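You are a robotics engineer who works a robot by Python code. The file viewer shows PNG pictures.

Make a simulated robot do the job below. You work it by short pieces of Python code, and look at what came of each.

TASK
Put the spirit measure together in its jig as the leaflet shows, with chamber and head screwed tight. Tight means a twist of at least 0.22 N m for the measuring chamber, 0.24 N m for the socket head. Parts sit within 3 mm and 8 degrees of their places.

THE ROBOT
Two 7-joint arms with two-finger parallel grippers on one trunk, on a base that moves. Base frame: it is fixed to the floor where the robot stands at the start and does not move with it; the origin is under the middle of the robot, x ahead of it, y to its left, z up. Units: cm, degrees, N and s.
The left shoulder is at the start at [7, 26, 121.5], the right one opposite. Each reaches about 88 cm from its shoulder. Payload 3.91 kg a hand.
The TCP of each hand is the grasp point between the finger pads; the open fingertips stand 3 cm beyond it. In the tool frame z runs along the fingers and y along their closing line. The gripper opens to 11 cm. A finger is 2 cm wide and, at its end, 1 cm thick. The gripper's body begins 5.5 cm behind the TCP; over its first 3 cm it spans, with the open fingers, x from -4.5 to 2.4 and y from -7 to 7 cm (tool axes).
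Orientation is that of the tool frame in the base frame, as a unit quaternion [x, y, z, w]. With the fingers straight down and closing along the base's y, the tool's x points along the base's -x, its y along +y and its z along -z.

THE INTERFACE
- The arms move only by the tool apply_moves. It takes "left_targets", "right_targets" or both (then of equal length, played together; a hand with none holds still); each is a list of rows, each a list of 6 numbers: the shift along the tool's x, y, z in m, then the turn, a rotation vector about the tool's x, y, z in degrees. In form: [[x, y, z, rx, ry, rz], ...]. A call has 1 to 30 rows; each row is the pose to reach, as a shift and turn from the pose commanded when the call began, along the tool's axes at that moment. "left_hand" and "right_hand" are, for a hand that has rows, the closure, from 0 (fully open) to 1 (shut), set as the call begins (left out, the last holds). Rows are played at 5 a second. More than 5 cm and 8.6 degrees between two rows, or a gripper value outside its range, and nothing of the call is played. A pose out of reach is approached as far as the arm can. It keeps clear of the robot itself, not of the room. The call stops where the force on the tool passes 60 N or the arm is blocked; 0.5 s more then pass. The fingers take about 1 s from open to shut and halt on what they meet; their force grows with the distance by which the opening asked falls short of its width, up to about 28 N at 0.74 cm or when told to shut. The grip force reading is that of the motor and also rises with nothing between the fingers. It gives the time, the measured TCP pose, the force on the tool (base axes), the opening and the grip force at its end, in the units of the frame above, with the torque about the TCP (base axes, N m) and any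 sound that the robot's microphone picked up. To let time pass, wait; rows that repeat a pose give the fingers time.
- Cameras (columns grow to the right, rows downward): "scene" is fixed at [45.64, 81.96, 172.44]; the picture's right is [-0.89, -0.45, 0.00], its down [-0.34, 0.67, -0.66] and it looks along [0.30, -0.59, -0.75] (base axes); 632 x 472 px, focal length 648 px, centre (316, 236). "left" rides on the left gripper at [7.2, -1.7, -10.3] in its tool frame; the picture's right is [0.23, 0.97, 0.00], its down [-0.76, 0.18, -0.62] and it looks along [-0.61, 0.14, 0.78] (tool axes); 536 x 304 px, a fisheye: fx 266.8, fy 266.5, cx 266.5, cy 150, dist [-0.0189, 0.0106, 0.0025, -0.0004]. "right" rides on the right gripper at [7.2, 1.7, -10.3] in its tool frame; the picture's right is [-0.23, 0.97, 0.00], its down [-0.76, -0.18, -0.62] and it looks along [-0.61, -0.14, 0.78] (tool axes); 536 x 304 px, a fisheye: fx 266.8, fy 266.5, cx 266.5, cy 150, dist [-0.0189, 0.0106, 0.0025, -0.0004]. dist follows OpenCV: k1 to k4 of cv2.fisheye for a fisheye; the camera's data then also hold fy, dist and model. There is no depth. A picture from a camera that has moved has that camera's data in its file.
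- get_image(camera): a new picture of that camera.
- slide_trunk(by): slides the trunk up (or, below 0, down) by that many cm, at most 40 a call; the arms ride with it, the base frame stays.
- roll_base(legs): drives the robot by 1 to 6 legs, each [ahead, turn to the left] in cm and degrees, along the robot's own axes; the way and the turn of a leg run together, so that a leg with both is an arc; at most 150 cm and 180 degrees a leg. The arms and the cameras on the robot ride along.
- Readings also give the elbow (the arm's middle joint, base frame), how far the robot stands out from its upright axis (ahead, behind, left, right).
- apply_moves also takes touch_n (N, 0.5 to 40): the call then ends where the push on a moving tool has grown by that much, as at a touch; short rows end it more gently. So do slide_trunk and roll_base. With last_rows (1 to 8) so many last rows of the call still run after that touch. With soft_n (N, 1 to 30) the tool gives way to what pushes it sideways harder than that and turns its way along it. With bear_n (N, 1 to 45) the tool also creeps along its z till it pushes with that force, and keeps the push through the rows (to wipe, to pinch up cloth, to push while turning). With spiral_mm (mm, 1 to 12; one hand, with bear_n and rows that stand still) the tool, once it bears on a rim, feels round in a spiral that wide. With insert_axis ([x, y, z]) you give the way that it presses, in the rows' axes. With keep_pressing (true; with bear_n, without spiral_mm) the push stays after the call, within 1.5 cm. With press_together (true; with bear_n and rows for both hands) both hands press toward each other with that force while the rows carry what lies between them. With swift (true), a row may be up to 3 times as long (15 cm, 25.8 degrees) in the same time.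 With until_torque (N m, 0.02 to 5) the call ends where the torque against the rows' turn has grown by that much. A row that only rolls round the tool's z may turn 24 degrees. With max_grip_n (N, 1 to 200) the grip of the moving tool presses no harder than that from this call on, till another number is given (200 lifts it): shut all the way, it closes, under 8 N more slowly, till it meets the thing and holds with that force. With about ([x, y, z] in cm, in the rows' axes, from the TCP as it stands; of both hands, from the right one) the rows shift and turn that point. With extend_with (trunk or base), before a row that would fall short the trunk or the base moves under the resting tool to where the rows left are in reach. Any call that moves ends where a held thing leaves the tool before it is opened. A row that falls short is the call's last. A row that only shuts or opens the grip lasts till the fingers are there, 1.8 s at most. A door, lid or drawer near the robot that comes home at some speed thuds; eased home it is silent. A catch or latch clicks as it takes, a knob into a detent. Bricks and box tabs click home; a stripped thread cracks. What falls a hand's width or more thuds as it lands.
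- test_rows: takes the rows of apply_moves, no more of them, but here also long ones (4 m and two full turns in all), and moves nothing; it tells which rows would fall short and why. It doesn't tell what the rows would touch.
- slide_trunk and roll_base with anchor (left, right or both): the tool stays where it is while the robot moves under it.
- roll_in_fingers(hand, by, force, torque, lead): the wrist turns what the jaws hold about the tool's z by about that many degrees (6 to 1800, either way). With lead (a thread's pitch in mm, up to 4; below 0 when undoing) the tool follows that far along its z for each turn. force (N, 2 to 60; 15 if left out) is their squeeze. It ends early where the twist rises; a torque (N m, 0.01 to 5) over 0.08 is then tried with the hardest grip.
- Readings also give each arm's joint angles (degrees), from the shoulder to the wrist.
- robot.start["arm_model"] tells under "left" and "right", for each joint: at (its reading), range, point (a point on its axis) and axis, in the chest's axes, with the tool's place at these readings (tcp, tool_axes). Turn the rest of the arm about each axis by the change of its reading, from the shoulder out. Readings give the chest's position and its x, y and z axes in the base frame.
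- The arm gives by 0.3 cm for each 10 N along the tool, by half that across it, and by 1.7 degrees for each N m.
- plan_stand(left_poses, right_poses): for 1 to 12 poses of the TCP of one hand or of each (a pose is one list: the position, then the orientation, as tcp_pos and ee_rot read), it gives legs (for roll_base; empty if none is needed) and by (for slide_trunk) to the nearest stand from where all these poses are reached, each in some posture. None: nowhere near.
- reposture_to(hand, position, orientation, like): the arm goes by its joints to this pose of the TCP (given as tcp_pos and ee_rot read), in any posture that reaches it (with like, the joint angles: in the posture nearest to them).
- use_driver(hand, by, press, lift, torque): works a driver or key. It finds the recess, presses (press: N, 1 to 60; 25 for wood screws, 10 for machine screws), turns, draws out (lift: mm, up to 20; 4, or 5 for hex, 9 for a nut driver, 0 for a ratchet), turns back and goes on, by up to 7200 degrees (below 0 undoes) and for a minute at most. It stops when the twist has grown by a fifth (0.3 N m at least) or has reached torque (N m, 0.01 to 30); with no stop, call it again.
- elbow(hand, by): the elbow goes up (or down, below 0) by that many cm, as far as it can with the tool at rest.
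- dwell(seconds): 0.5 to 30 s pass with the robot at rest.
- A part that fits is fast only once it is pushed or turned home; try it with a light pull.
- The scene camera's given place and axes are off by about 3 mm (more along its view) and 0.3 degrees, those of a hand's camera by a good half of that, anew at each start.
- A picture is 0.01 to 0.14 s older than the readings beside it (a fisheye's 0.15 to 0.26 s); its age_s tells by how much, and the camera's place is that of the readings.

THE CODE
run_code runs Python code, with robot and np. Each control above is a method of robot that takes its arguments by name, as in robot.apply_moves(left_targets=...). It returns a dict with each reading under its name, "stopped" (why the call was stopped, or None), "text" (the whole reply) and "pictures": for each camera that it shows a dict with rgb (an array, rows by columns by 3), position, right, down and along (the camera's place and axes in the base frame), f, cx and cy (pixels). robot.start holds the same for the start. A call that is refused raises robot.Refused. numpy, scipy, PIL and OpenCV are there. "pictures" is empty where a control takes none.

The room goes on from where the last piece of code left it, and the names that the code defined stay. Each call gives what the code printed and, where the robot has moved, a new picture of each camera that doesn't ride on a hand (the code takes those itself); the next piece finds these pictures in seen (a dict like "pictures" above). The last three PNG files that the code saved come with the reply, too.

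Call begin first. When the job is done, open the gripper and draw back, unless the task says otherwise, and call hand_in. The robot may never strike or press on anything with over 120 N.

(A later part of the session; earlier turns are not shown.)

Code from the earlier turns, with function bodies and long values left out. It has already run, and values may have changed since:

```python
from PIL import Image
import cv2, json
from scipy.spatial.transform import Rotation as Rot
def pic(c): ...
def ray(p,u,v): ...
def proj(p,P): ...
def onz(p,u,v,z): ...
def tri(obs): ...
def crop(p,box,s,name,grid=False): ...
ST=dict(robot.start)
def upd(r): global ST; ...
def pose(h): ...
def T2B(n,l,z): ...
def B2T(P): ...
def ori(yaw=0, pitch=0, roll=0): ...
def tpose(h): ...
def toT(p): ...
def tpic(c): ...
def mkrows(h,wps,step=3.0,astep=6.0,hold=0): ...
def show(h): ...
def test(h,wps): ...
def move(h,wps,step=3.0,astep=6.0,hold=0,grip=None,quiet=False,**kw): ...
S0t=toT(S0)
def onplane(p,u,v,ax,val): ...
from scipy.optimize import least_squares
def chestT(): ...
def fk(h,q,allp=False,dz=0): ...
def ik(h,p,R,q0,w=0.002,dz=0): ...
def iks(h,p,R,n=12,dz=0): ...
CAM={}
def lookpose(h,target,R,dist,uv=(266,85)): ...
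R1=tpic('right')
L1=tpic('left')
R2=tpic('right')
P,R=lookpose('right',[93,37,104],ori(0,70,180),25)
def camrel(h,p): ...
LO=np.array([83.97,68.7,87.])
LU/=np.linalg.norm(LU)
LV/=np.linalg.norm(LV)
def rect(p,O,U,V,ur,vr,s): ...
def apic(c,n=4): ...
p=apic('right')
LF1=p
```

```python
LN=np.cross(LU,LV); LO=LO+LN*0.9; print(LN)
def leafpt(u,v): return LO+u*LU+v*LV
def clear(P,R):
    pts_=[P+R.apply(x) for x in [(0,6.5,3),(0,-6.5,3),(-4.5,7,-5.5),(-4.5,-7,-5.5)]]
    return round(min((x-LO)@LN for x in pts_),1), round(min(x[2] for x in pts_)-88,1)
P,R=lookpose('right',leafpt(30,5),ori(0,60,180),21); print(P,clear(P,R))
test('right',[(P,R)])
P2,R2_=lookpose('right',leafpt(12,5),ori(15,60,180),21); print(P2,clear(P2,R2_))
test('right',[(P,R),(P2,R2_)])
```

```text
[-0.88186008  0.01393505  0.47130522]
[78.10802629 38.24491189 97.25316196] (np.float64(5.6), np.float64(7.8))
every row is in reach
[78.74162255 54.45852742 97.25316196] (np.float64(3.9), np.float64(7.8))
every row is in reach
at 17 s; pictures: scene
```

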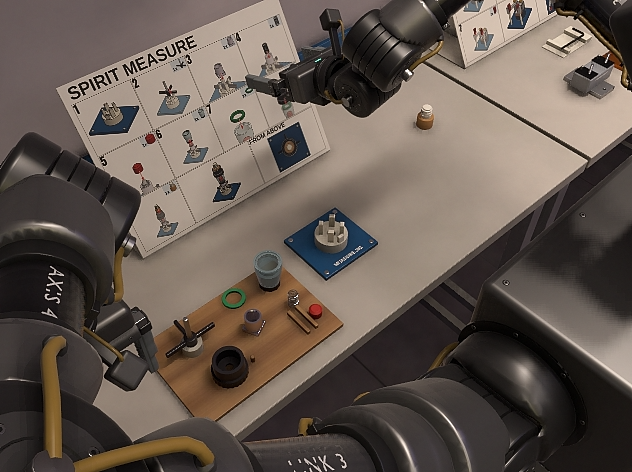

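```python
P,R=lookpose('right',leafpt(30,4.5),ori(0,52,180),22,(266,80)); print(P,clear(P,R))
move('right',[([78,37,108],R),(P,R)])
p=apic('right'); LF2=p; print(camrel('right',p))
Image.fromarray(rect(p,LO,LU,LV,(14,44),(-2,12),42)).save('a.png')
P2,R2_=lookpose('right',leafpt(11,5.5),ori(10,50,180),23,(266,80)); print(P2,clear(P2,R2_))
move('right',[(P+[0,0,2],R),(P2,R2_)])
p=apic('right'); LF3=p; print(camrel('right',p))
Image.fromarray(rect(p,LO,LU,LV,(-2,28),(-2,14),42)).save('b.png')
```

```text
[77.86683889 38.23788764 98.41887521] (np.float64(6.4), np.float64(8.6))
right tcp [77.85 38.24 98.41] z [ 0.792 -0.002 -0.611] yaw 179.9 F [ 0.7  1.  -0.7] M [ 0.02  0.01 -0.01] w 11.01 gf 0.0 q [106.7, 0.5, -125.8, 99.5, -60.9, -40.8, 10.4] stop: None
[  7.18   1.81 -10.56]
[ 78.63645706  55.89995561 100.42575978] (np.float64(6.0), np.float64(10.5))
right tcp [ 78.54  55.92 100.37] z [ 0.751  0.137 -0.646] yaw -169.8 F [-0.4  0.1  1.2] M [ 0.01 -0.02  0.01] w 11.01 gf 0.2 q [102.6, -15.6, -115.0, 73.9, -58.0, -30.0, -9.4] stop: None
[  7.22   1.58 -10.55]
at 21 s; pictures: scene, a.png, b.png
```

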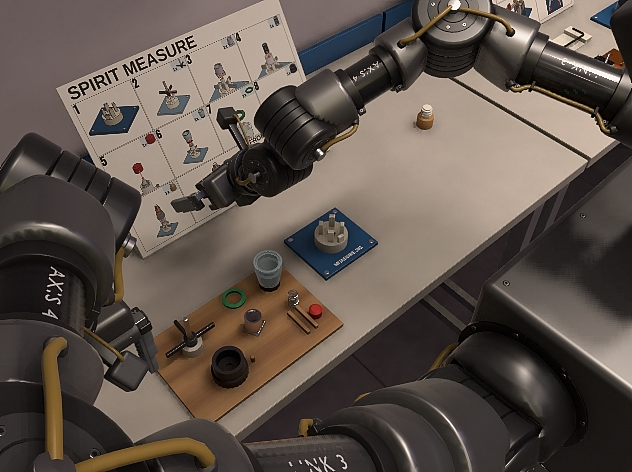

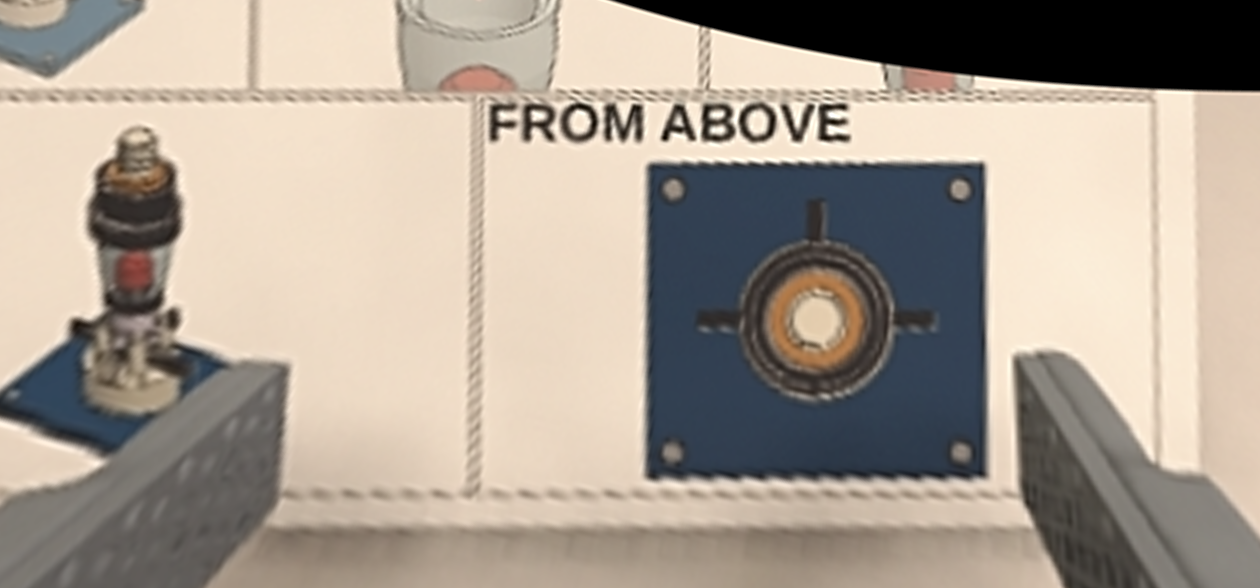

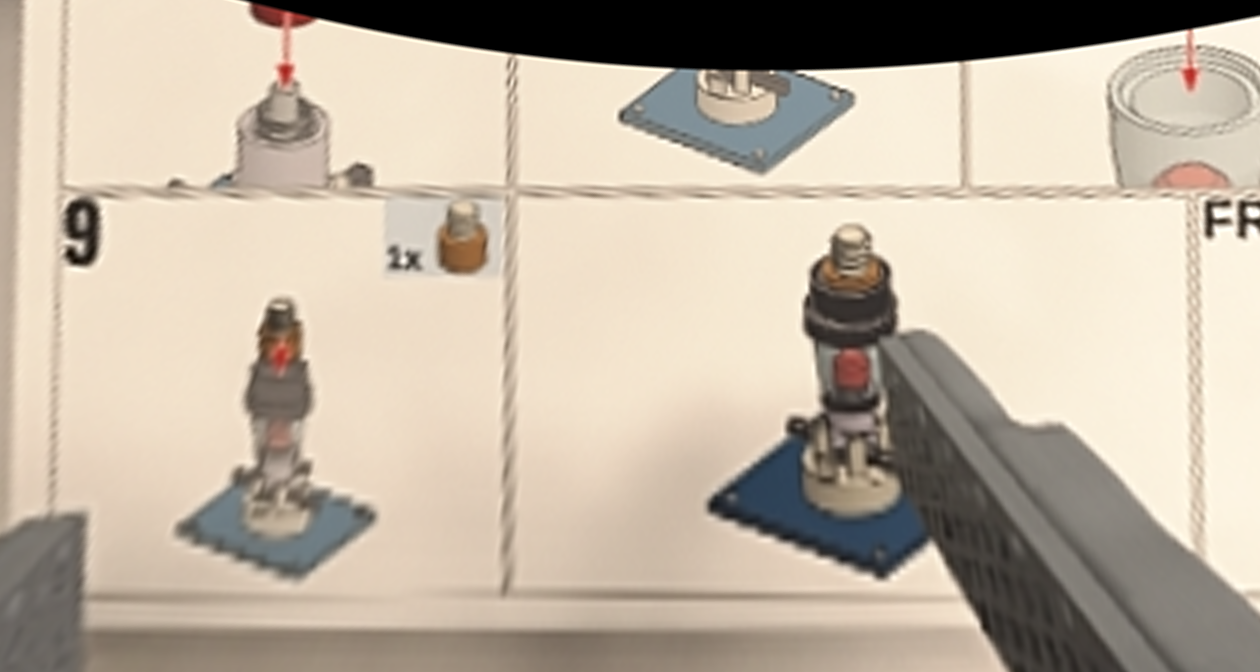

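```python
P2,R2_=lookpose('right',leafpt(11,13.5),ori(12,60,180),21,(266,80)); print(P2,clear(P2,R2_))
P3,R3_=lookpose('right',leafpt(11,21.5),ori(15,68,180),21,(266,80)); print(P3,clear(P3,R3_))
r=test('right',[(P2,R2_),(P3,R3_)])
if 'every row' in r['text']:
    move('right',[(P2,R2_)])
    p=apic('right'); LF4=p
    Image.fromarray(rect(p,LO,LU,LV,(-1,23),(8,20),52)).save('a.png')
    move('right',[(P3,R3_)])
    p=apic('right'); LF5=p
    Image.fromarray(rect(p,LO,LU,LV,(-1,23),(16,29),52)).save('b.png')
```

```text
[ 82.33056314  55.75850274 104.52590495] (np.float64(4.4), np.float64(15.0))
[ 85.57716482  55.16452096 110.51991257] (np.float64(4.1), np.float64(20.4))
every row is in reach
right tcp [ 82.37  55.8  104.61] z [ 0.847  0.175 -0.503] yaw -168.3 F [ 0.1 -0.5 -0.5] M [-0.02 -0.01  0.01] w 11.01 gf 0.1 q [104.9, -14.2, -117.3, 72.7, -51.0, -35.8, -14.1] stop: None
right tcp [ 85.43  54.96 110.43] z [ 0.895  0.246 -0.371] yaw -164.7 F [-0.1  0.1 -0.6] M [-0.01  0.02  0.04] w 11.01 gf 0.0 q [109.2, -10.4, -119.3, 74.1, -40.9, -38.0, -21.2] stop: None
at 23 s; pictures: scene, a.png, b.png
```

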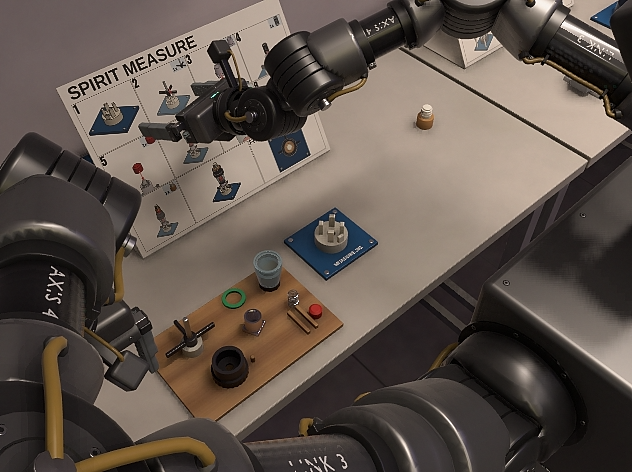

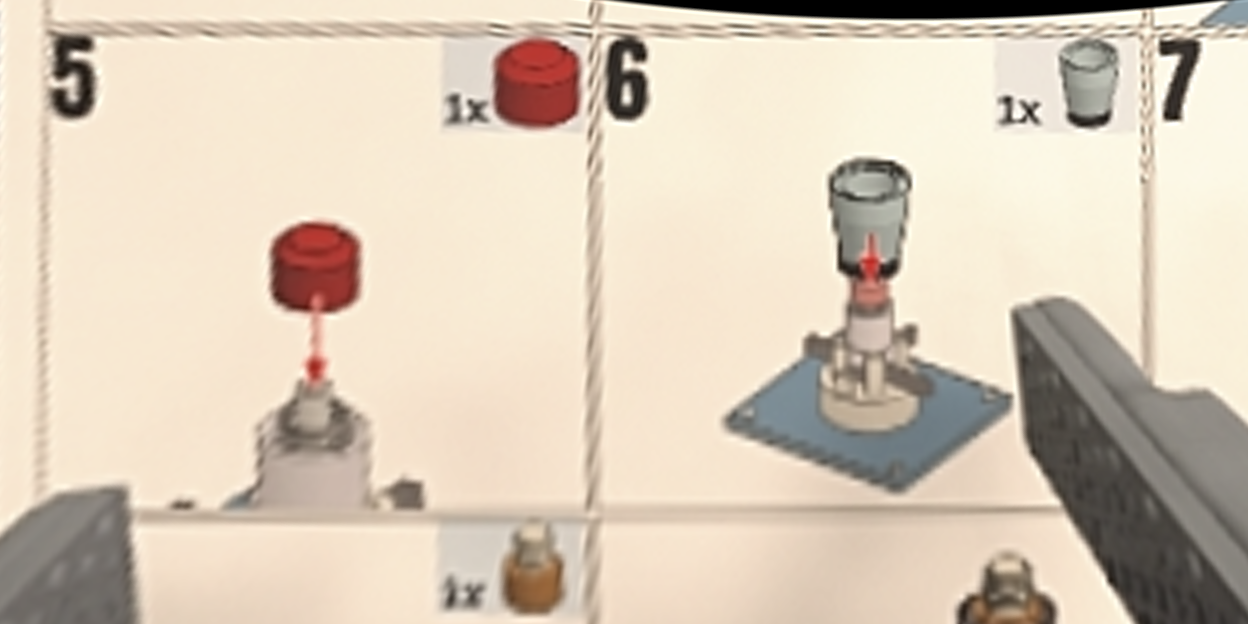

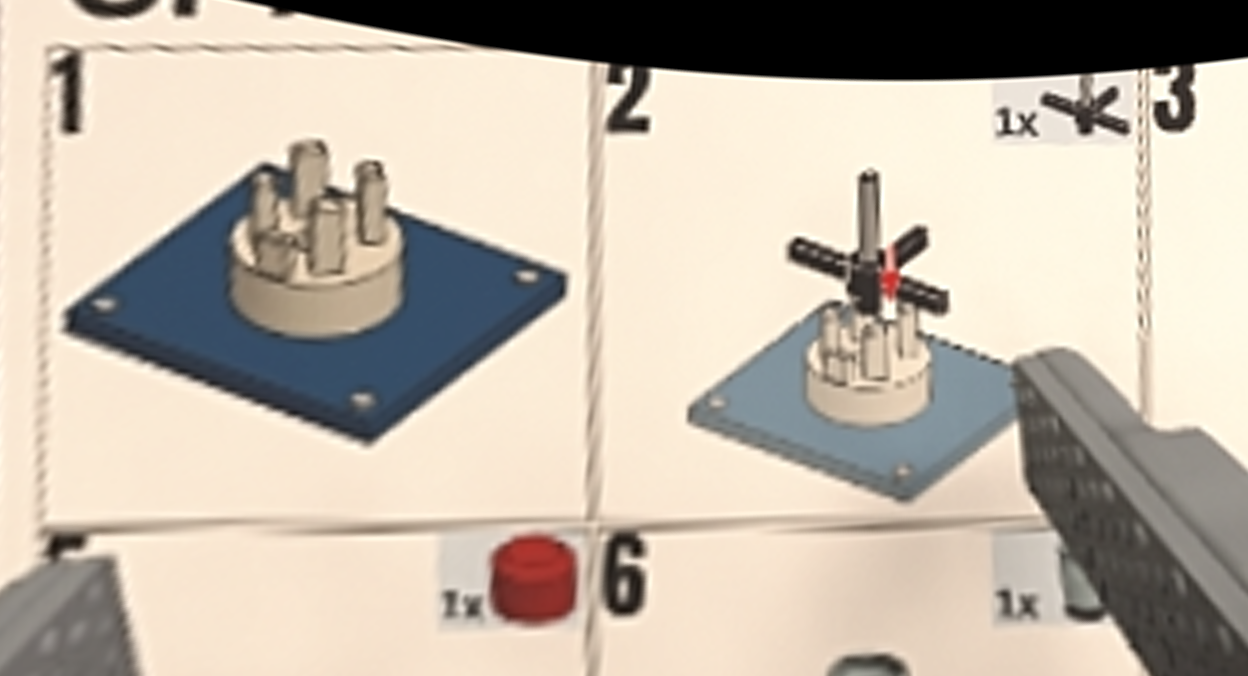

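```python
V={}
def snap(name,h='right',n=3):
    p=apic(h,n); P,R=tpose(h); p['tcp']=P; p['R']=R; p['hand']=h; V[name]=p; return p
move('right',[([74,48,112],ori(0,40,180)),([64,43,108],ori(180))])
for nm,yaw in [('j180',180),('j120',120),('j60',60)]:
    move('right',[([64,43.5,102],ori(yaw))],astep=8); snap(nm); print(camrel('right',V[nm]))
move('right',[([64,43.5,102],ori(180))],astep=8,quiet=True)
for nm,yaw in [('j240',240),('j300',300)]:
    move('right',[([64,43.5,102],ori(yaw))],astep=8); snap(nm); print(camrel('right',V[nm]))
def sheet(names,box=(0,0,536,200),s=2,cols=1,name='a.png'):
    ims=[crop(V[n],box,s,None,grid=20) for n in names]
    w,h=ims[0].size; rows=(len(ims)+cols-1)//cols
    o=Image.new('RGB',(w*cols,h*rows))
    for i,im in enumerate(ims): o.paste(im,((i%cols)*w,(i//cols)*h))
    o.save(name)
sheet(['j180','j120','j60']); sheet(['j240','j300'],name='b.png')
```

```text
right tcp [ 63.99  43.3  108.06] z [-0.     0.002 -1.   ] yaw 179.9 F [-0.3  0.1 -0.3] M [-0.01  0.01  0.01] w 11.01 gf 0.0 q [119.5, 0.0, -109.0, 91.7, -70.0, 28.9, 2.7] stop: None
right tcp [ 63.91  43.44 102.1 ] z [ 0.  0. -1.] yaw 179.9 F [-0.4  0.1  0.3] M [-0.02 -0.03  0.01] w 11.01 gf 0.0 q [113.7, -1.0, -112.3, 92.9, -66.1, 22.6, 4.7] stop: None
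[  7.12   1.7  -10.4 ]
right tcp [ 64.06  43.4  101.93] z [ 0.003  0.001 -1.   ] yaw 119.9 F [-0.  -0.5  0.3] M [ 0.01  0.02 -0.01] w 11.01 gf 0.0 q [111.9, -0.4, -109.2, 92.1, -69.8, 21.1, 63.3] stop: None
[  7.11   1.82 -10.53]
right tcp [ 63.95  43.55 101.92] z [-0.    -0.003 -1.   ] yaw 60.0 F [-0.1  0.5 -0.2] M [-0.01 -0.01  0.01] w 11.01 gf 0.1 q [110.8, -0.6, -107.7, 91.2, -71.8, 20.5, 122.5] stop: None
[  7.22   1.74 -10.59]
right tcp [ 63.91  43.38 102.09] z [-0.004  0.005 -1.   ] yaw -120.1 F [-0.1  0.4  0.2] M [0.01 0.   0.  ] w 11.01 gf 0.1 q [122.6, -5.2, -127.3, 95.5, -46.7, 28.9, -48.1] stop: None
[  7.14   1.68 -10.46]
right tcp [ 63.96  43.46 101.76] z [ 0.003  0.003 -1.   ] yaw -60.2 F [ 0.3 -0.2  0.5] M [-0.01 -0.05 -0.01] w 11.01 gf 0.1 q [122.6, -5.4, -127.3, 95.5, -46.7, 28.5, -107.9] stop: None
[  7.2    1.73 -10.51]
at 39 s; pictures: scene, a.png, b.png
```

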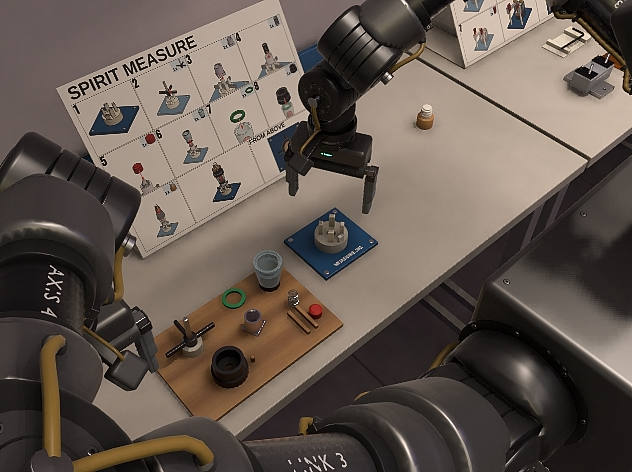

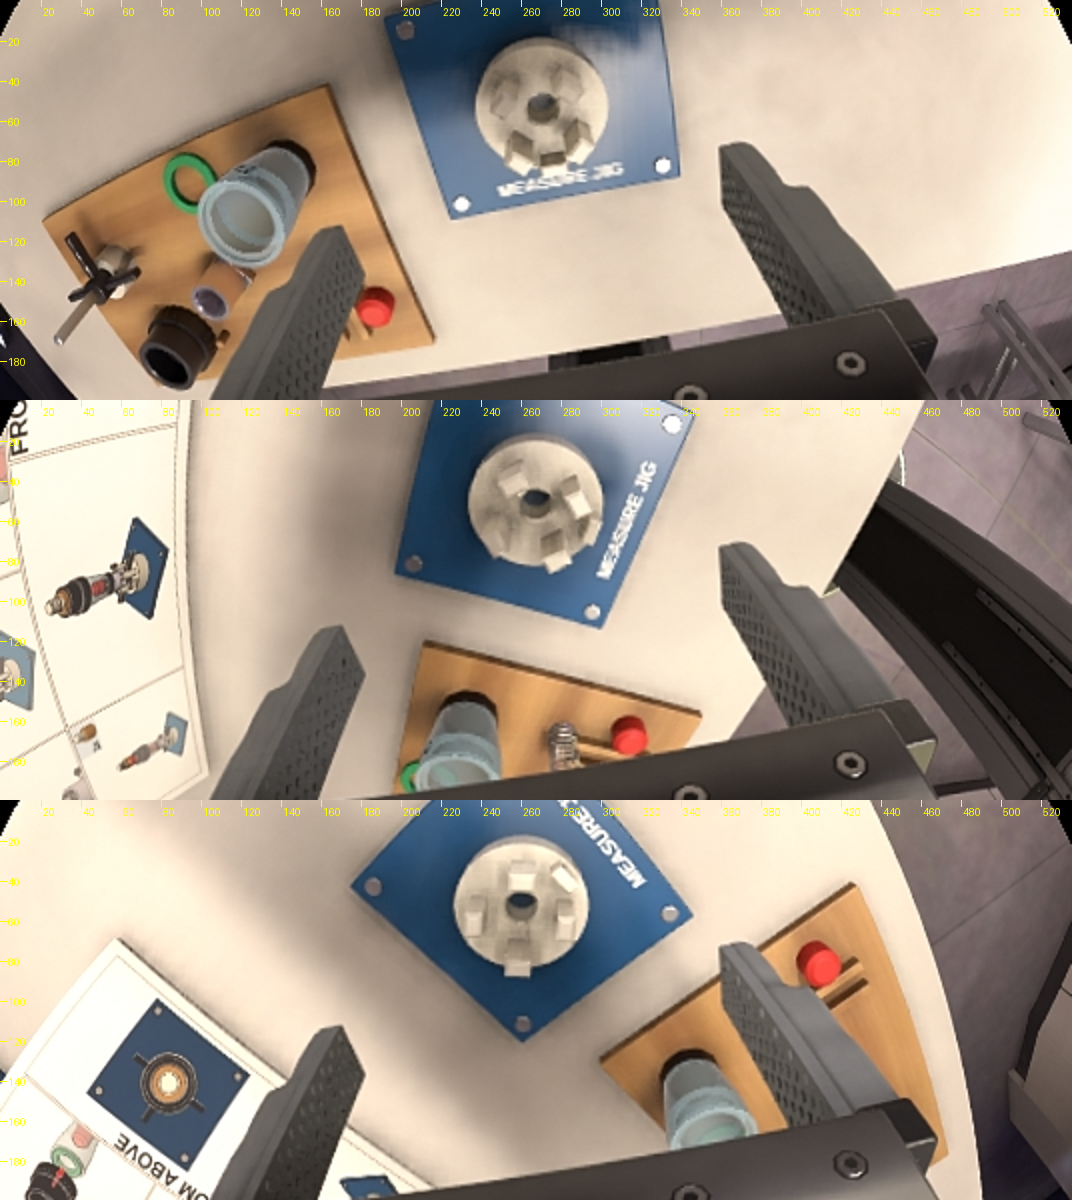

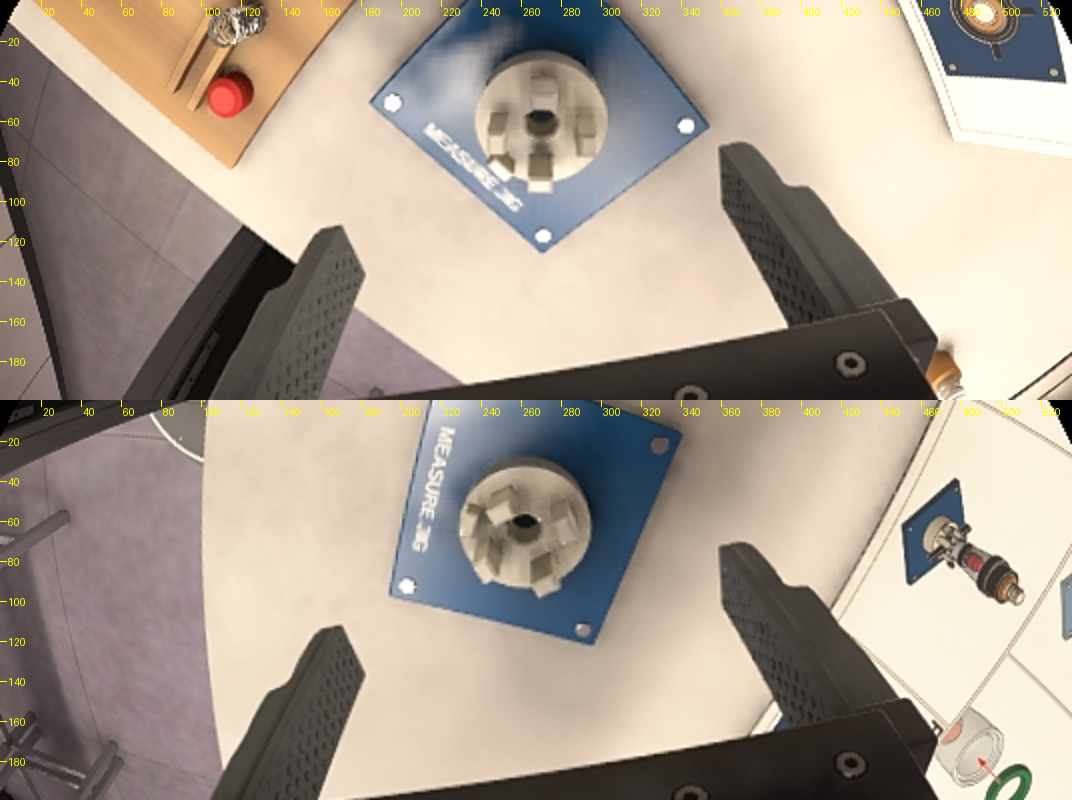

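```python
def look(nm,P,R,h='right',quiet=True):
    move(h,[(P,R)],astep=8,hold=2,quiet=quiet); p=snap(nm,h); print(nm,camrel(h,p),ST['stopped'],ST[h+'_joint angles'])
look('k300',[65,44.5,100],ori(300))
look('k240',[61.5,42,104],ori(240))
look('k180',[60,43,103],ori(180))
look('k180b',[60,50,106],ori(180))
look('k120',[63,45,100.5],ori(120))
look('k60',[66,46,104],ori(60))
look('k90',[60,55,104],ori(90))
look('k90b',[60,63,104],ori(90))
look('k135',[57,63,104],ori(135))
look('k180c',[57,63,104],ori(180))
look('k180d',[57,71,106],ori(180))
sheet(['k90','k90b','k135']); sheet(['k180b','k180c','k180d'],name='b.png')
```

```text
k300 [  7.16   1.64 -10.41] None [119.4, -7.1, -127.2, 91.3, -48.4, 28.3, -110.3]
k240 [  7.02   1.62 -10.47] None [119.3, 1.0, -114.1, 100.9, -61.5, 24.4, -49.5]
k180 [  7.16   1.66 -10.42] None [114.2, 1.2, -107.0, 102.2, -68.9, 20.3, 11.5]
k180b [  7.26   1.71 -10.4 ] None [116.7, -8.9, -104.9, 89.7, -71.0, 26.5, 9.9]
k120 [  7.19   1.89 -10.48] None [110.5, -2.5, -109.4, 92.0, -68.6, 20.0, 65.7]
k60 [  7.43   1.8  -10.41] None [114.4, -5.4, -111.6, 82.9, -69.0, 27.0, 119.3]
k90 [  7.35   1.93 -10.52] None [117.8, -17.6, -111.0, 81.4, -64.1, 30.3, 101.9]
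k90b [  7.29   1.87 -10.43] None [117.8, -22.1, -111.6, 74.9, -64.5, 33.0, 99.9]
k135 [  7.34   1.64 -10.44] None [108.1, -23.5, -96.2, 67.3, -83.7, 20.0, 76.5]
k180c [  7.19   1.68 -10.44] None [108.5, -23.6, -96.9, 67.6, -82.6, 21.0, 69.6]
k180d [  7.27   1.81 -10.43] None [107.9, -23.4, -95.4, 67.8, -83.6, 19.5, 68.3]
at 55 s; pictures: scene, a.png, b.png
```

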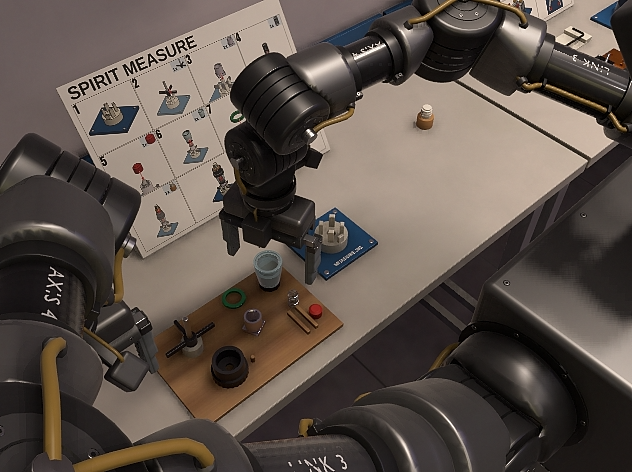

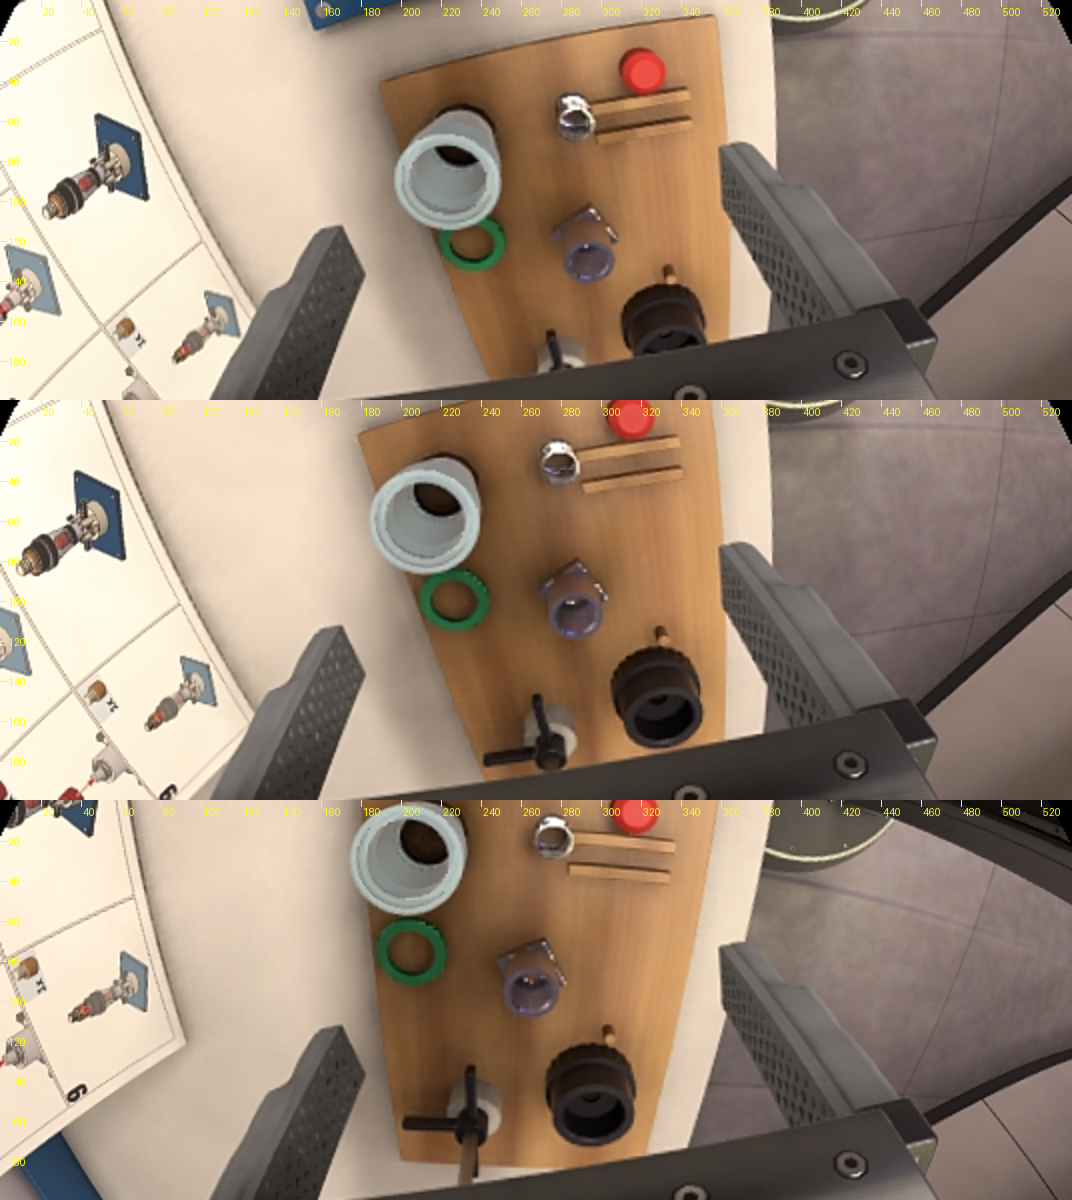

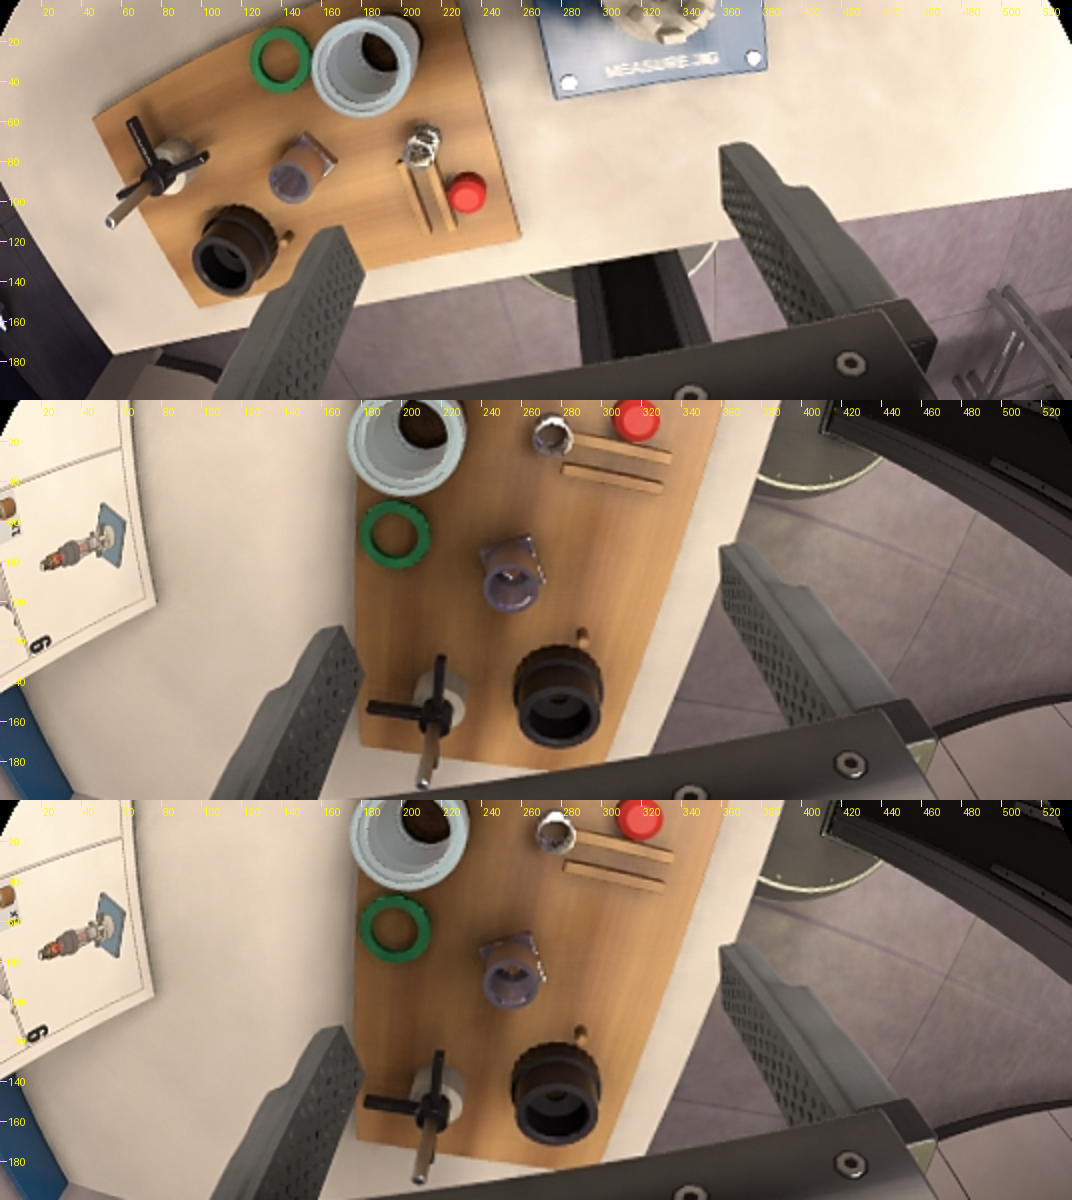

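```python
print(ST['text']); show('right')
P,R=tpose('right')
r=move('right',[(P+[0,-3,3],R)],hold=1)
print(r['text'])
```

```text
clock: 55.2
left_tcp_pos: [78.04, 64.98, 116.41]
left_ee_rot: [0.183, 0.983, 0.0, 0.0]
left_ft_force: [0.7, 0.3, -0.5]
left_moment: [-0.04, 0.0, -0.01]
left_grip_width: 11.0
left_grip_force: 0.0
left_joint angles: [-4.5, 131.0, 14.5, 126.0, -68.6, 36.5, 140.2]
left_elbow: [59.48, 81.42, 146.82]
right_tcp_pos: [76.55, 33.74, 104.14]
right_ee_rot: [0.722, -0.692, 0.001, -0.009]
right_ft_force: [-0.2, -0.4, -0.5]
right_moment: [-0.01, 0.01, 0.0]
right_grip_width: 11.01
right_grip_force: 0.1
right_joint angles: [107.9, -23.4, -95.4, 67.8, -83.6, 19.5, 68.3]
right_elbow: [62.61, 13.83, 131.64]
right hand out of reach, approached as far as the arm can: row 1 (row 1: joint 2, 5 at its end (1 is at the shoulder); short by 1.2 cm and 6.0 degrees)
right joints allow a turn about the tool's z of: [100.0, -40.0]
trunk travel left (down, up): [-72.5, 21.5]
robot x, y, heading: [29.33, 35.17, -21.1]
stands out: [51.7, 28.4, 62.5, 33.4]
chest position: [29.06, 35.41, 121.48]
chest axes: [[0.9329, -0.3601, 0.0001], [0.3601, 0.9329, -0.0004], [0.0, 0.0004, 1.0]]
right tcp [ 58.65  59.65 104.14] z [ 0.009  0.016 -1.   ] yaw 114.1 F [-0.  -0.4 -0.5] M [-0.01  0.01  0.  ] w 11.01 gf 0.1 q [107.9, -23.4, -95.4, 67.8, -83.6, 19.5, 68.3] stop: None
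right tcp [ 58.69  56.57 107.09] z [ 0.008  0.014 -1.   ] yaw 114.0 F [-0.  -0.5  0.8] M [-0.05 -0.02 -0.02] w 11.01 gf 0.0 q [113.7, -18.0, -97.3, 76.9, -79.7, 24.8, 72.5] stop: None
clock: 56.3
left_tcp_pos: [78.23, 65.01, 116.35]
left_ee_rot: [0.183, 0.983, -0.001, 0.0]
left_ft_force: [-0.6, -0.1, 0.2]
left_moment: [0.01, -0.01, 0.0]
left_grip_width: 11.0
left_grip_force: 0.0
left_joint angles: [-4.5, 130.9, 14.5, 126.0, -68.6, 36.5, 140.2]
left_elbow: [59.54, 81.72, 146.48]
right_tcp_pos: [75.45, 30.86, 107.09]
right_ee_rot: [0.721, -0.693, 0.001, -0.008]
right_ft_force: [-0.2, -0.5, 0.8]
right_moment: [-0.05, 0.0, -0.02]
right_grip_width: 11.01
right_grip_force: 0.0
right_joint angles: [113.7, -18.0, -97.3, 76.9, -79.7, 24.8, 72.5]
right_elbow: [61.74, 10.47, 135.18]
right joints allow a turn about the tool's z of: [100.0, -110.0]
trunk travel left (down, up): [-72.5, 21.5]
robot x, y, heading: [29.33, 35.17, -21.1]
stands out: [51.7, 28.4, 62.6, 33.1]
chest position: [29.13, 35.39, 121.56]
chest axes: [[0.9329, -0.3601, -0.0003], [0.3601, 0.9329, -0.0008], [0.0006, 0.0006, 1.0]]
at 56 s; pictures: scene
```

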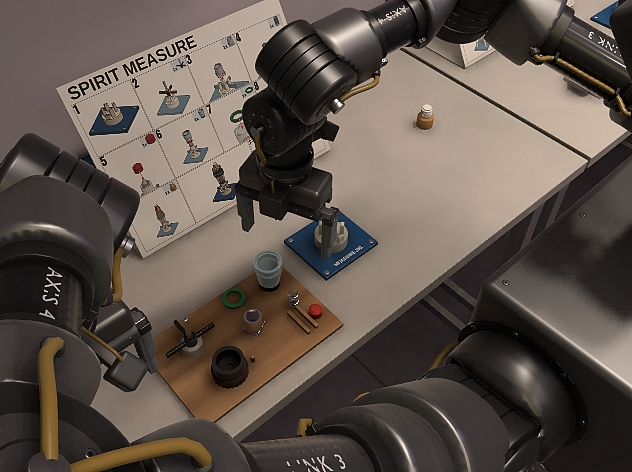

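```python
_move=move
def notes(r):
    for ln in r['text'].split('\n'):
        k=ln.split(':')[0]
        if k in ('clock','trunk travel left (down, up)','robot x, y, heading','stands out','chest position','chest axes') or k.startswith('left_') or k.startswith('right_') or 'joints allow' in k: continue
        print('   >>',ln)
def move(h,wps,step=3.0,astep=6.0,hold=0,grip=None,quiet=False,**kw):
    rows=mkrows(h,wps,step,astep,hold)
    if len(rows)>30:
        if len(wps)>1:
            for w in wps:
                r=move(h,[w],step,astep,hold,grip,True,**kw)
                if r['stopped'] or 'out of reach' in r['text']: break
        else:
            p0,R0_=tpose(h);pb,Rb=wps[0];Rb=R0_ if Rb is None else Rb
            mid=((p0+np.array(pb))/2,R0_*Rot.from_rotvec((R0_.inv()*Rb).as_rotvec()/2))
            r=move(h,[mid],step,astep,0,grip,True,**kw)
            if not r['stopped']: r=move(h,[(pb,Rb)],step,astep,hold,grip,True,**kw)
        if not quiet: show(h)
        return r
    a={h+'_targets':rows}
    if grip is not None: a[h+'_hand']=grip
    r=upd(robot.apply_moves(**a,**kw)); notes(r)
    if not quiet: show(h)
    return r
move('right',[([60,40,112],ori(150)),([60,15,112],ori(180))])
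seed={'A':[('j60',334,56.5),('j120',206,81.5)],'B':[('j60',186,43),('j240',342,62.5)],'D':[('j180',230,102),('j240',195.5,51)],'C':[('j180',330.5,82.5),('j240',270.5,118)]}
seed={'A':[('j60',261,112),('j120',206,81.5),('j180',202,15)],'B':[('j60',186,43),('j240',342,62.5),('j300',291,115)],'D':[('j180',230,102),('j240',195.5,51),('j120',295.5,105.5),('j60',334,56.5)],'C':[('j180',330.5,82.5),('j240',270.5,118),('j300',203,92.5),('j120',335,12)]}
SC={}
for k,o in seed.items():
    SC[k],e=tri([(V[n],u,v) for n,u,v in o]); print(k,SC[k].round(2),e)
```

```text
right tcp [ 59.92  14.99 112.06] z [-0.003  0.006 -1.   ] yaw 179.9 F [0.8 0.6 0.3] M [ 0.03 -0.02 -0.03] w 11.01 gf 0.0 q [135.9, 38.7, -123.7, 118.3, -71.2, 29.4, -15.4] stop: None
A [68.75 47.94 88.79] [0.09, 0.02, 0.1]
B [68.49 37.64 88.57] [0.16, 0.08, 0.08]
D [59.44 48.08 88.87] [0.14, 0.23, 0.08, 0.09]
C [59.22 37.85 88.71] [0.16, 0.16, 0.08, 0.08]
at 60 s; pictures: scene
```

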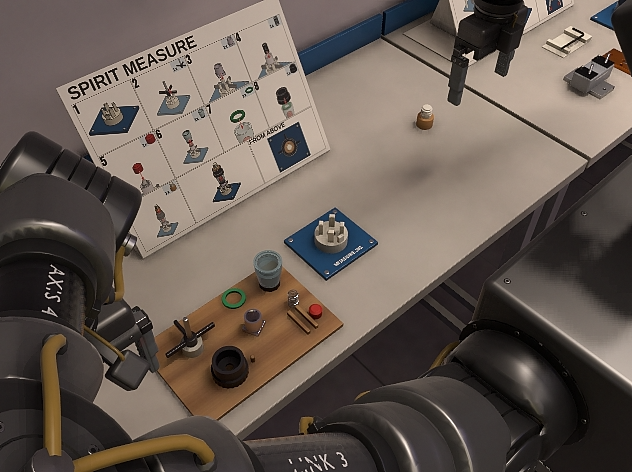

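```python
from scipy import ndimage as ndi
def screw_uv(p,P):
    # rectify a patch on the plate plane, find the non-blue blob
    s=40; im=rect(p,np.array(P),np.array([1.,0,0]),np.array([0,1.,0]),(-0.8,0.8),(-0.8,0.8),s).astype(float)
    uv=proj(p,P)
    if not(8<uv[0]<528 and 8<uv[1]<296): return None
    b=(im[...,2]-im[...,0])/(im[...,2]+im[...,0]+1)
    yy,xx=np.mgrid[:im.shape[0],:im.shape[1]]
    c=np.array([32.,32.])
    for it in range(6):
        rr=np.hypot(xx-c[0],yy-c[1])/s
        ringm=(rr>0.47)&(rr<0.6)
        bg=np.median(im[ringm],0)
        if bg[2]-bg[0]<25: return None
        d=im[...,0]-bg[0]
        fg=np.percentile(d[rr<0.3],50)
        if fg<25: return None
        w=np.clip((d/fg-0.3)/0.4,0,1)*(rr<0.55)
        c=np.array([(w*xx).sum(),(w*yy).sum()])/w.sum()
    area=w.sum()/s/s
    if not 0.25<area<0.65: return None
    Q=np.array(P)+[c[0]/s-0.8,0.8-c[1]/s,0]
    return proj(p,Q)
def gather(names):
    O=[]
    for n in names:
        for k in SC:
            uv=screw_uv(V[n],SC[k])
            if uv is not None: O.append((n,k,uv))
    return O
def corr(p,x):
    q=dict(p); M=np.array([p['right'],p['down'],p['along']]).T
    q['position']=p['position']+M@x[:3]
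    M2=M@Rot.from_rotvec(x[3:6],degrees=True).as_matrix()
    q['right'],q['down'],q['along']=M2.T
    return q
def bundle(O,usetcp=False):
    ks=sorted(SC)
    def f(x):
        res=[]
        for n,k,uv in O:
            i=ks.index(k); p=V[n]
            if usetcp:
                p=dict(p); p['position']=p['tcp']+p['R'].apply([7.2,1.7 if p['hand']=='right' else -1.7,-10.45])
            res+=list(proj(corr(p,x[:6]),x[6+3*i:9+3*i])-uv)
        return np.r_[res,x[:3]/0.2*0.4,x[3:6]/0.2*0.4]
    s=least_squares(f,np.r_[np.zeros(6),np.concatenate([SC[k] for k in ks])],loss='soft_l1',f_scale=0.7)
    r=s.fun[:-6].reshape(-1,2)
    print('rms',np.sqrt((r**2).mean()).round(2),'x',s.x[:6].round(3)); print(s.x[6:].reshape(-1,3).round(2))
    return s,r
V['R1']=R1;V['R2']=R2
names=[n for n in V if n[0] in 'jk']
O=gather(names); print(len(O))
s,r=bundle(O)
for o,e in zip(O,r): print(o[0],o[1],o[2].round(1),e.round(1))
s2,r2=bundle(O,True)
```

```text
21
rms 0.62 x [ 0.084  0.105  0.119 -0.055  0.008  0.055]
[[68.59 47.9  89.04]
 [68.41 37.78 89.02]
 [59.33 37.89 89.19]
 [59.43 48.01 89.15]]
j180 A [202.3  14.7] [-0.3  0.2]
j180 D [230.4 101.8] [-0.1  0.9]
j180 C [331.1  82.5] [0.3 0.6]
j120 A [206.5  81.5] [-0.6 -0.3]
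j120 D [295.9 105.7] [-0.5 -0.1]
j60 A [261.1 111.6] [ 0.7 -0.6]
j60 B [186.1  42.9] [ 0.6 -0.4]
j60 D [334.6  56.3] [-0.1 -1.2]
j240 B [342.8  62.6] [-1.  -0.9]
j240 C [271.2 117.6] [-0.6 -0.9]
j300 B [290.9 114.6] [-0.1  0.5]
k300 A [321.3  32.3] [0.1 0.2]
k300 B [280.4 128.8] [-0.2  0.2]
k240 B [345.3  32.1] [ 1.4 -0. ]
k240 C [275.5  86.6] [1.8 0. ]
k180 D [215.2  65.1] [-0.3 -0.6]
k120 A [193.7  70.6] [0.9 0. ]
k120 D [291.7  96.5] [0.6 0.1]
k60 A [258.1  76.3] [-0.5  0.8]
k60 B [184.8   8.5] [-0.2  0.3]
k60 D [329.1  19.8] [-0.2  0.5]
rms 0.75 x [ 0.15  -0.062 -0.043 -0.049 -0.087  0.034]
[[68.82 48.07 88.22]
 [68.61 37.62 88.26]
 [59.21 37.69 88.27]
 [59.39 48.19 88.34]]
at 60 s; pictures: none, as the robot has not moved
```

```python
for i in range(5):
    r=upd(robot.dwell(seconds=0.5)); p=tpic('left'); P,R=tpose('left')
    print(P.round(2),p['position'].round(2),p['along'].round(4),ST['left_ee_rot'],ST['left_joint angles'])
for i in range(5):
    P,R=tpose('right'); move('right',[(P+[0,0,0.5*(-1)**i],R)],hold=1,quiet=True); p=tpic('left'); P,R=tpose('left')
    print(P.round(2),p['position'].round(2),p['along'].round(4),ST['left_ee_rot'],ST['left_joint angles'])
for n in names:
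    p=V[n]; M=np.array([p['right'],p['down'],p['along']]).T
    print(n,p['R'].inv().apply(p['position']-p['tcp']).round(2),Rot.from_matrix(p['R'].as_matrix().T@M@CAM['right']['M'].T).as_rotvec(degrees=True).round(2))
```

```text
[ 48.56  89.14 116.34] [ 41.2   87.34 126.6 ] [ 0.606   0.149  -0.7813] [0.183, 0.983, 0.0, 0.0] [-4.5, 130.9, 14.5, 126.1, -68.6, 36.3, 140.3]
[ 48.56  89.14 116.35] [ 41.19  87.33 126.61] [ 0.6061  0.1491 -0.7812] [0.183, 0.983, 0.0, 0.0] [-4.5, 130.9, 14.5, 126.1, -68.6, 36.3, 140.3]
[ 48.56  89.15 116.34] [ 41.19  87.34 126.6 ] [ 0.6061  0.1491 -0.7812] [0.183, 0.983, 0.0, 0.0] [-4.5, 130.9, 14.5, 126.1, -68.6, 36.3, 140.3]
[ 48.56  89.15 116.34] [ 41.18  87.35 126.6 ] [ 0.6062  0.149  -0.7813] [0.183, 0.983, 0.0, 0.0] [-4.5, 130.9, 14.5, 126.1, -68.6, 36.4, 140.3]
[ 48.56  89.15 116.34] [ 41.18  87.35 126.6 ] [ 0.6062  0.149  -0.7813] [0.183, 0.983, 0.0, 0.0] [-4.5, 130.9, 14.5, 126.1, -68.6, 36.4, 140.3]
[ 48.54  89.17 116.34] [ 41.17  87.35 126.6 ] [ 0.6063  0.149  -0.7812] [0.183, 0.983, 0.0, 0.0] [-4.5, 130.9, 14.5, 126.1, -68.6, 36.3, 140.3]
[ 48.57  89.15 116.34] [ 41.21  87.34 126.6 ] [ 0.606   0.149  -0.7813] [0.183, 0.983, 0.0, 0.0] [-4.5, 130.9, 14.5, 126.1, -68.6, 36.3, 140.3]
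[ 48.54  89.16 116.34] [ 41.18  87.35 126.6 ] [ 0.6062  0.149  -0.7812] [0.183, 0.983, 0.0, 0.0] [-4.5, 130.9, 14.5, 126.1, -68.6, 36.3, 140.3]
[ 48.57  89.15 116.34] [ 41.21  87.34 126.6 ] [ 0.606   0.149  -0.7813] [0.183, 0.983, 0.0, 0.0] [-4.5, 130.9, 14.5, 126.1, -68.6, 36.3, 140.3]
[ 48.54  89.16 116.34] [ 41.18  87.36 126.6 ] [ 0.6062  0.149  -0.7812] [0.183, 0.983, 0.0, 0.0] [-4.5, 130.9, 14.5, 126.1, -68.6, 36.3, 140.3]
j180 [  7.12   1.7  -10.4 ] [-0.17 -0.03  0.07]
j120 [  7.11   1.82 -10.53] [-0.06 -0.02  0.04]
j60 [  7.22   1.74 -10.59] [0.03 0.01 0.08]
j240 [  7.14   1.68 -10.46] [-0.04 -0.11  0.11]
j300 [  7.2    1.73 -10.51] [ 0.03  0.04 -0.02]
k300 [  7.16   1.64 -10.41] [ 0.03 -0.07 -0.12]
k240 [  7.02   1.62 -10.47] [-0.02  0.03 -0.09]
k180 [  7.16   1.66 -10.42] [-0.13  0.01 -0.18]
k180b [  7.26   1.71 -10.4 ] [ 0.04 -0.08  0.01]
k120 [  7.19   1.89 -10.48] [ 0.05 -0.04 -0.02]
k60 [  7.43   1.8  -10.41] [-0.11 -0.11 -0.07]
k90 [  7.35   1.93 -10.52] [ 0.1   0.   -0.17]
k90b [  7.29   1.87 -10.43] [0.03 0.04 0.04]
k135 [  7.34   1.64 -10.44] [ 0.    0.12 -0.07]
k180c [  7.19   1.68 -10.44] [-0.15  0.07  0.1 ]
k180d [  7.27   1.81 -10.43] [ 0.   -0.01  0.04]
at 66 s; pictures: scene
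```

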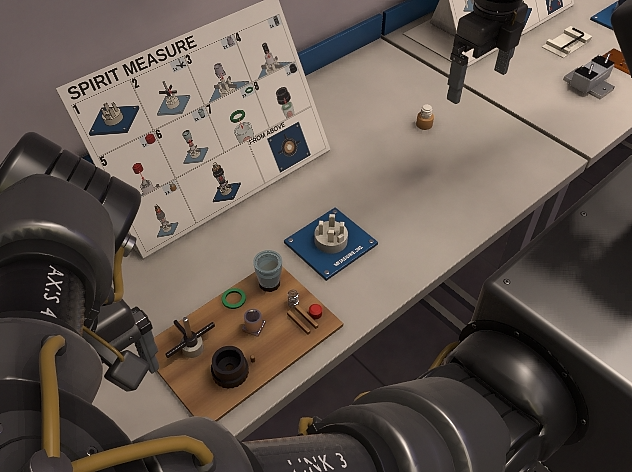

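```python
print(L1['position'])
move('left',[([54,80,114],ori(-90)),([57,70,110],ori(-180))],astep=8)
look('b180',[56,70,106],ori(180),'left')
look('b180b',[55,60,104],ori(180),'left')
look('b270',[61,62,105],ori(270),'left')
look('b270b',[61,70,106],ori(270),'left')
look('b320',[62,66,106],ori(320),'left')
sheet(['b180','b180b']); sheet(['b270','b270b','b320'],name='b.png')
```

```text
[ 41.31037271  87.37652606 126.53      ]
left tcp [ 57.07  70.06 110.08] z [-0.003  0.004 -1.   ] yaw 179.8 F [0.1 1.  0.7] M [-0.02 -0.01 -0.01] w 11.0 gf 0.0 q [-43.0, 145.4, 53.2, 125.2, -62.9, 26.8, -6.2] stop: None
b180 [  7.28  -1.66 -10.23] None [-47.1, 144.8, 51.7, 129.5, -60.1, 19.5, -2.5]
   >> left hand out of reach, approached as far as the arm can: row 3 (row 3: joint 1, 2 at its end (1 is at the shoulder); short by 2.2 cm and 0.0 degrees)
b180b [  7.1   -1.76 -10.15] None [-65.7, 146.8, 78.9, 129.7, -78.7, 16.9, 5.9]
   >> left hand out of reach, approached as far as the arm can: row 2 (row 2: joint 1, 2 at its end (1 is at the shoulder); short by 0.6 cm and 7.0 degrees)
b270 [  7.07  -1.42 -10.14] None [-66.4, 146.7, 79.6, 128.5, -79.4, 17.0, 12.1]
b270b [  7.17  -1.9  -10.29] None [-54.5, 145.6, 58.4, 117.4, -67.9, 20.9, 78.6]
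   >> left hand out of reach, approached as far as the arm can: row 7 (row 7: joint 1, 2, 5 at its end (1 is at the shoulder); short by 0.7 cm and 7.0 degrees)
b320 [  7.34  -1.73 -10.34] None [-65.8, 147.0, 76.6, 114.3, -81.7, 18.3, 122.4]
at 78 s; pictures: scene, a.png, b.png
```

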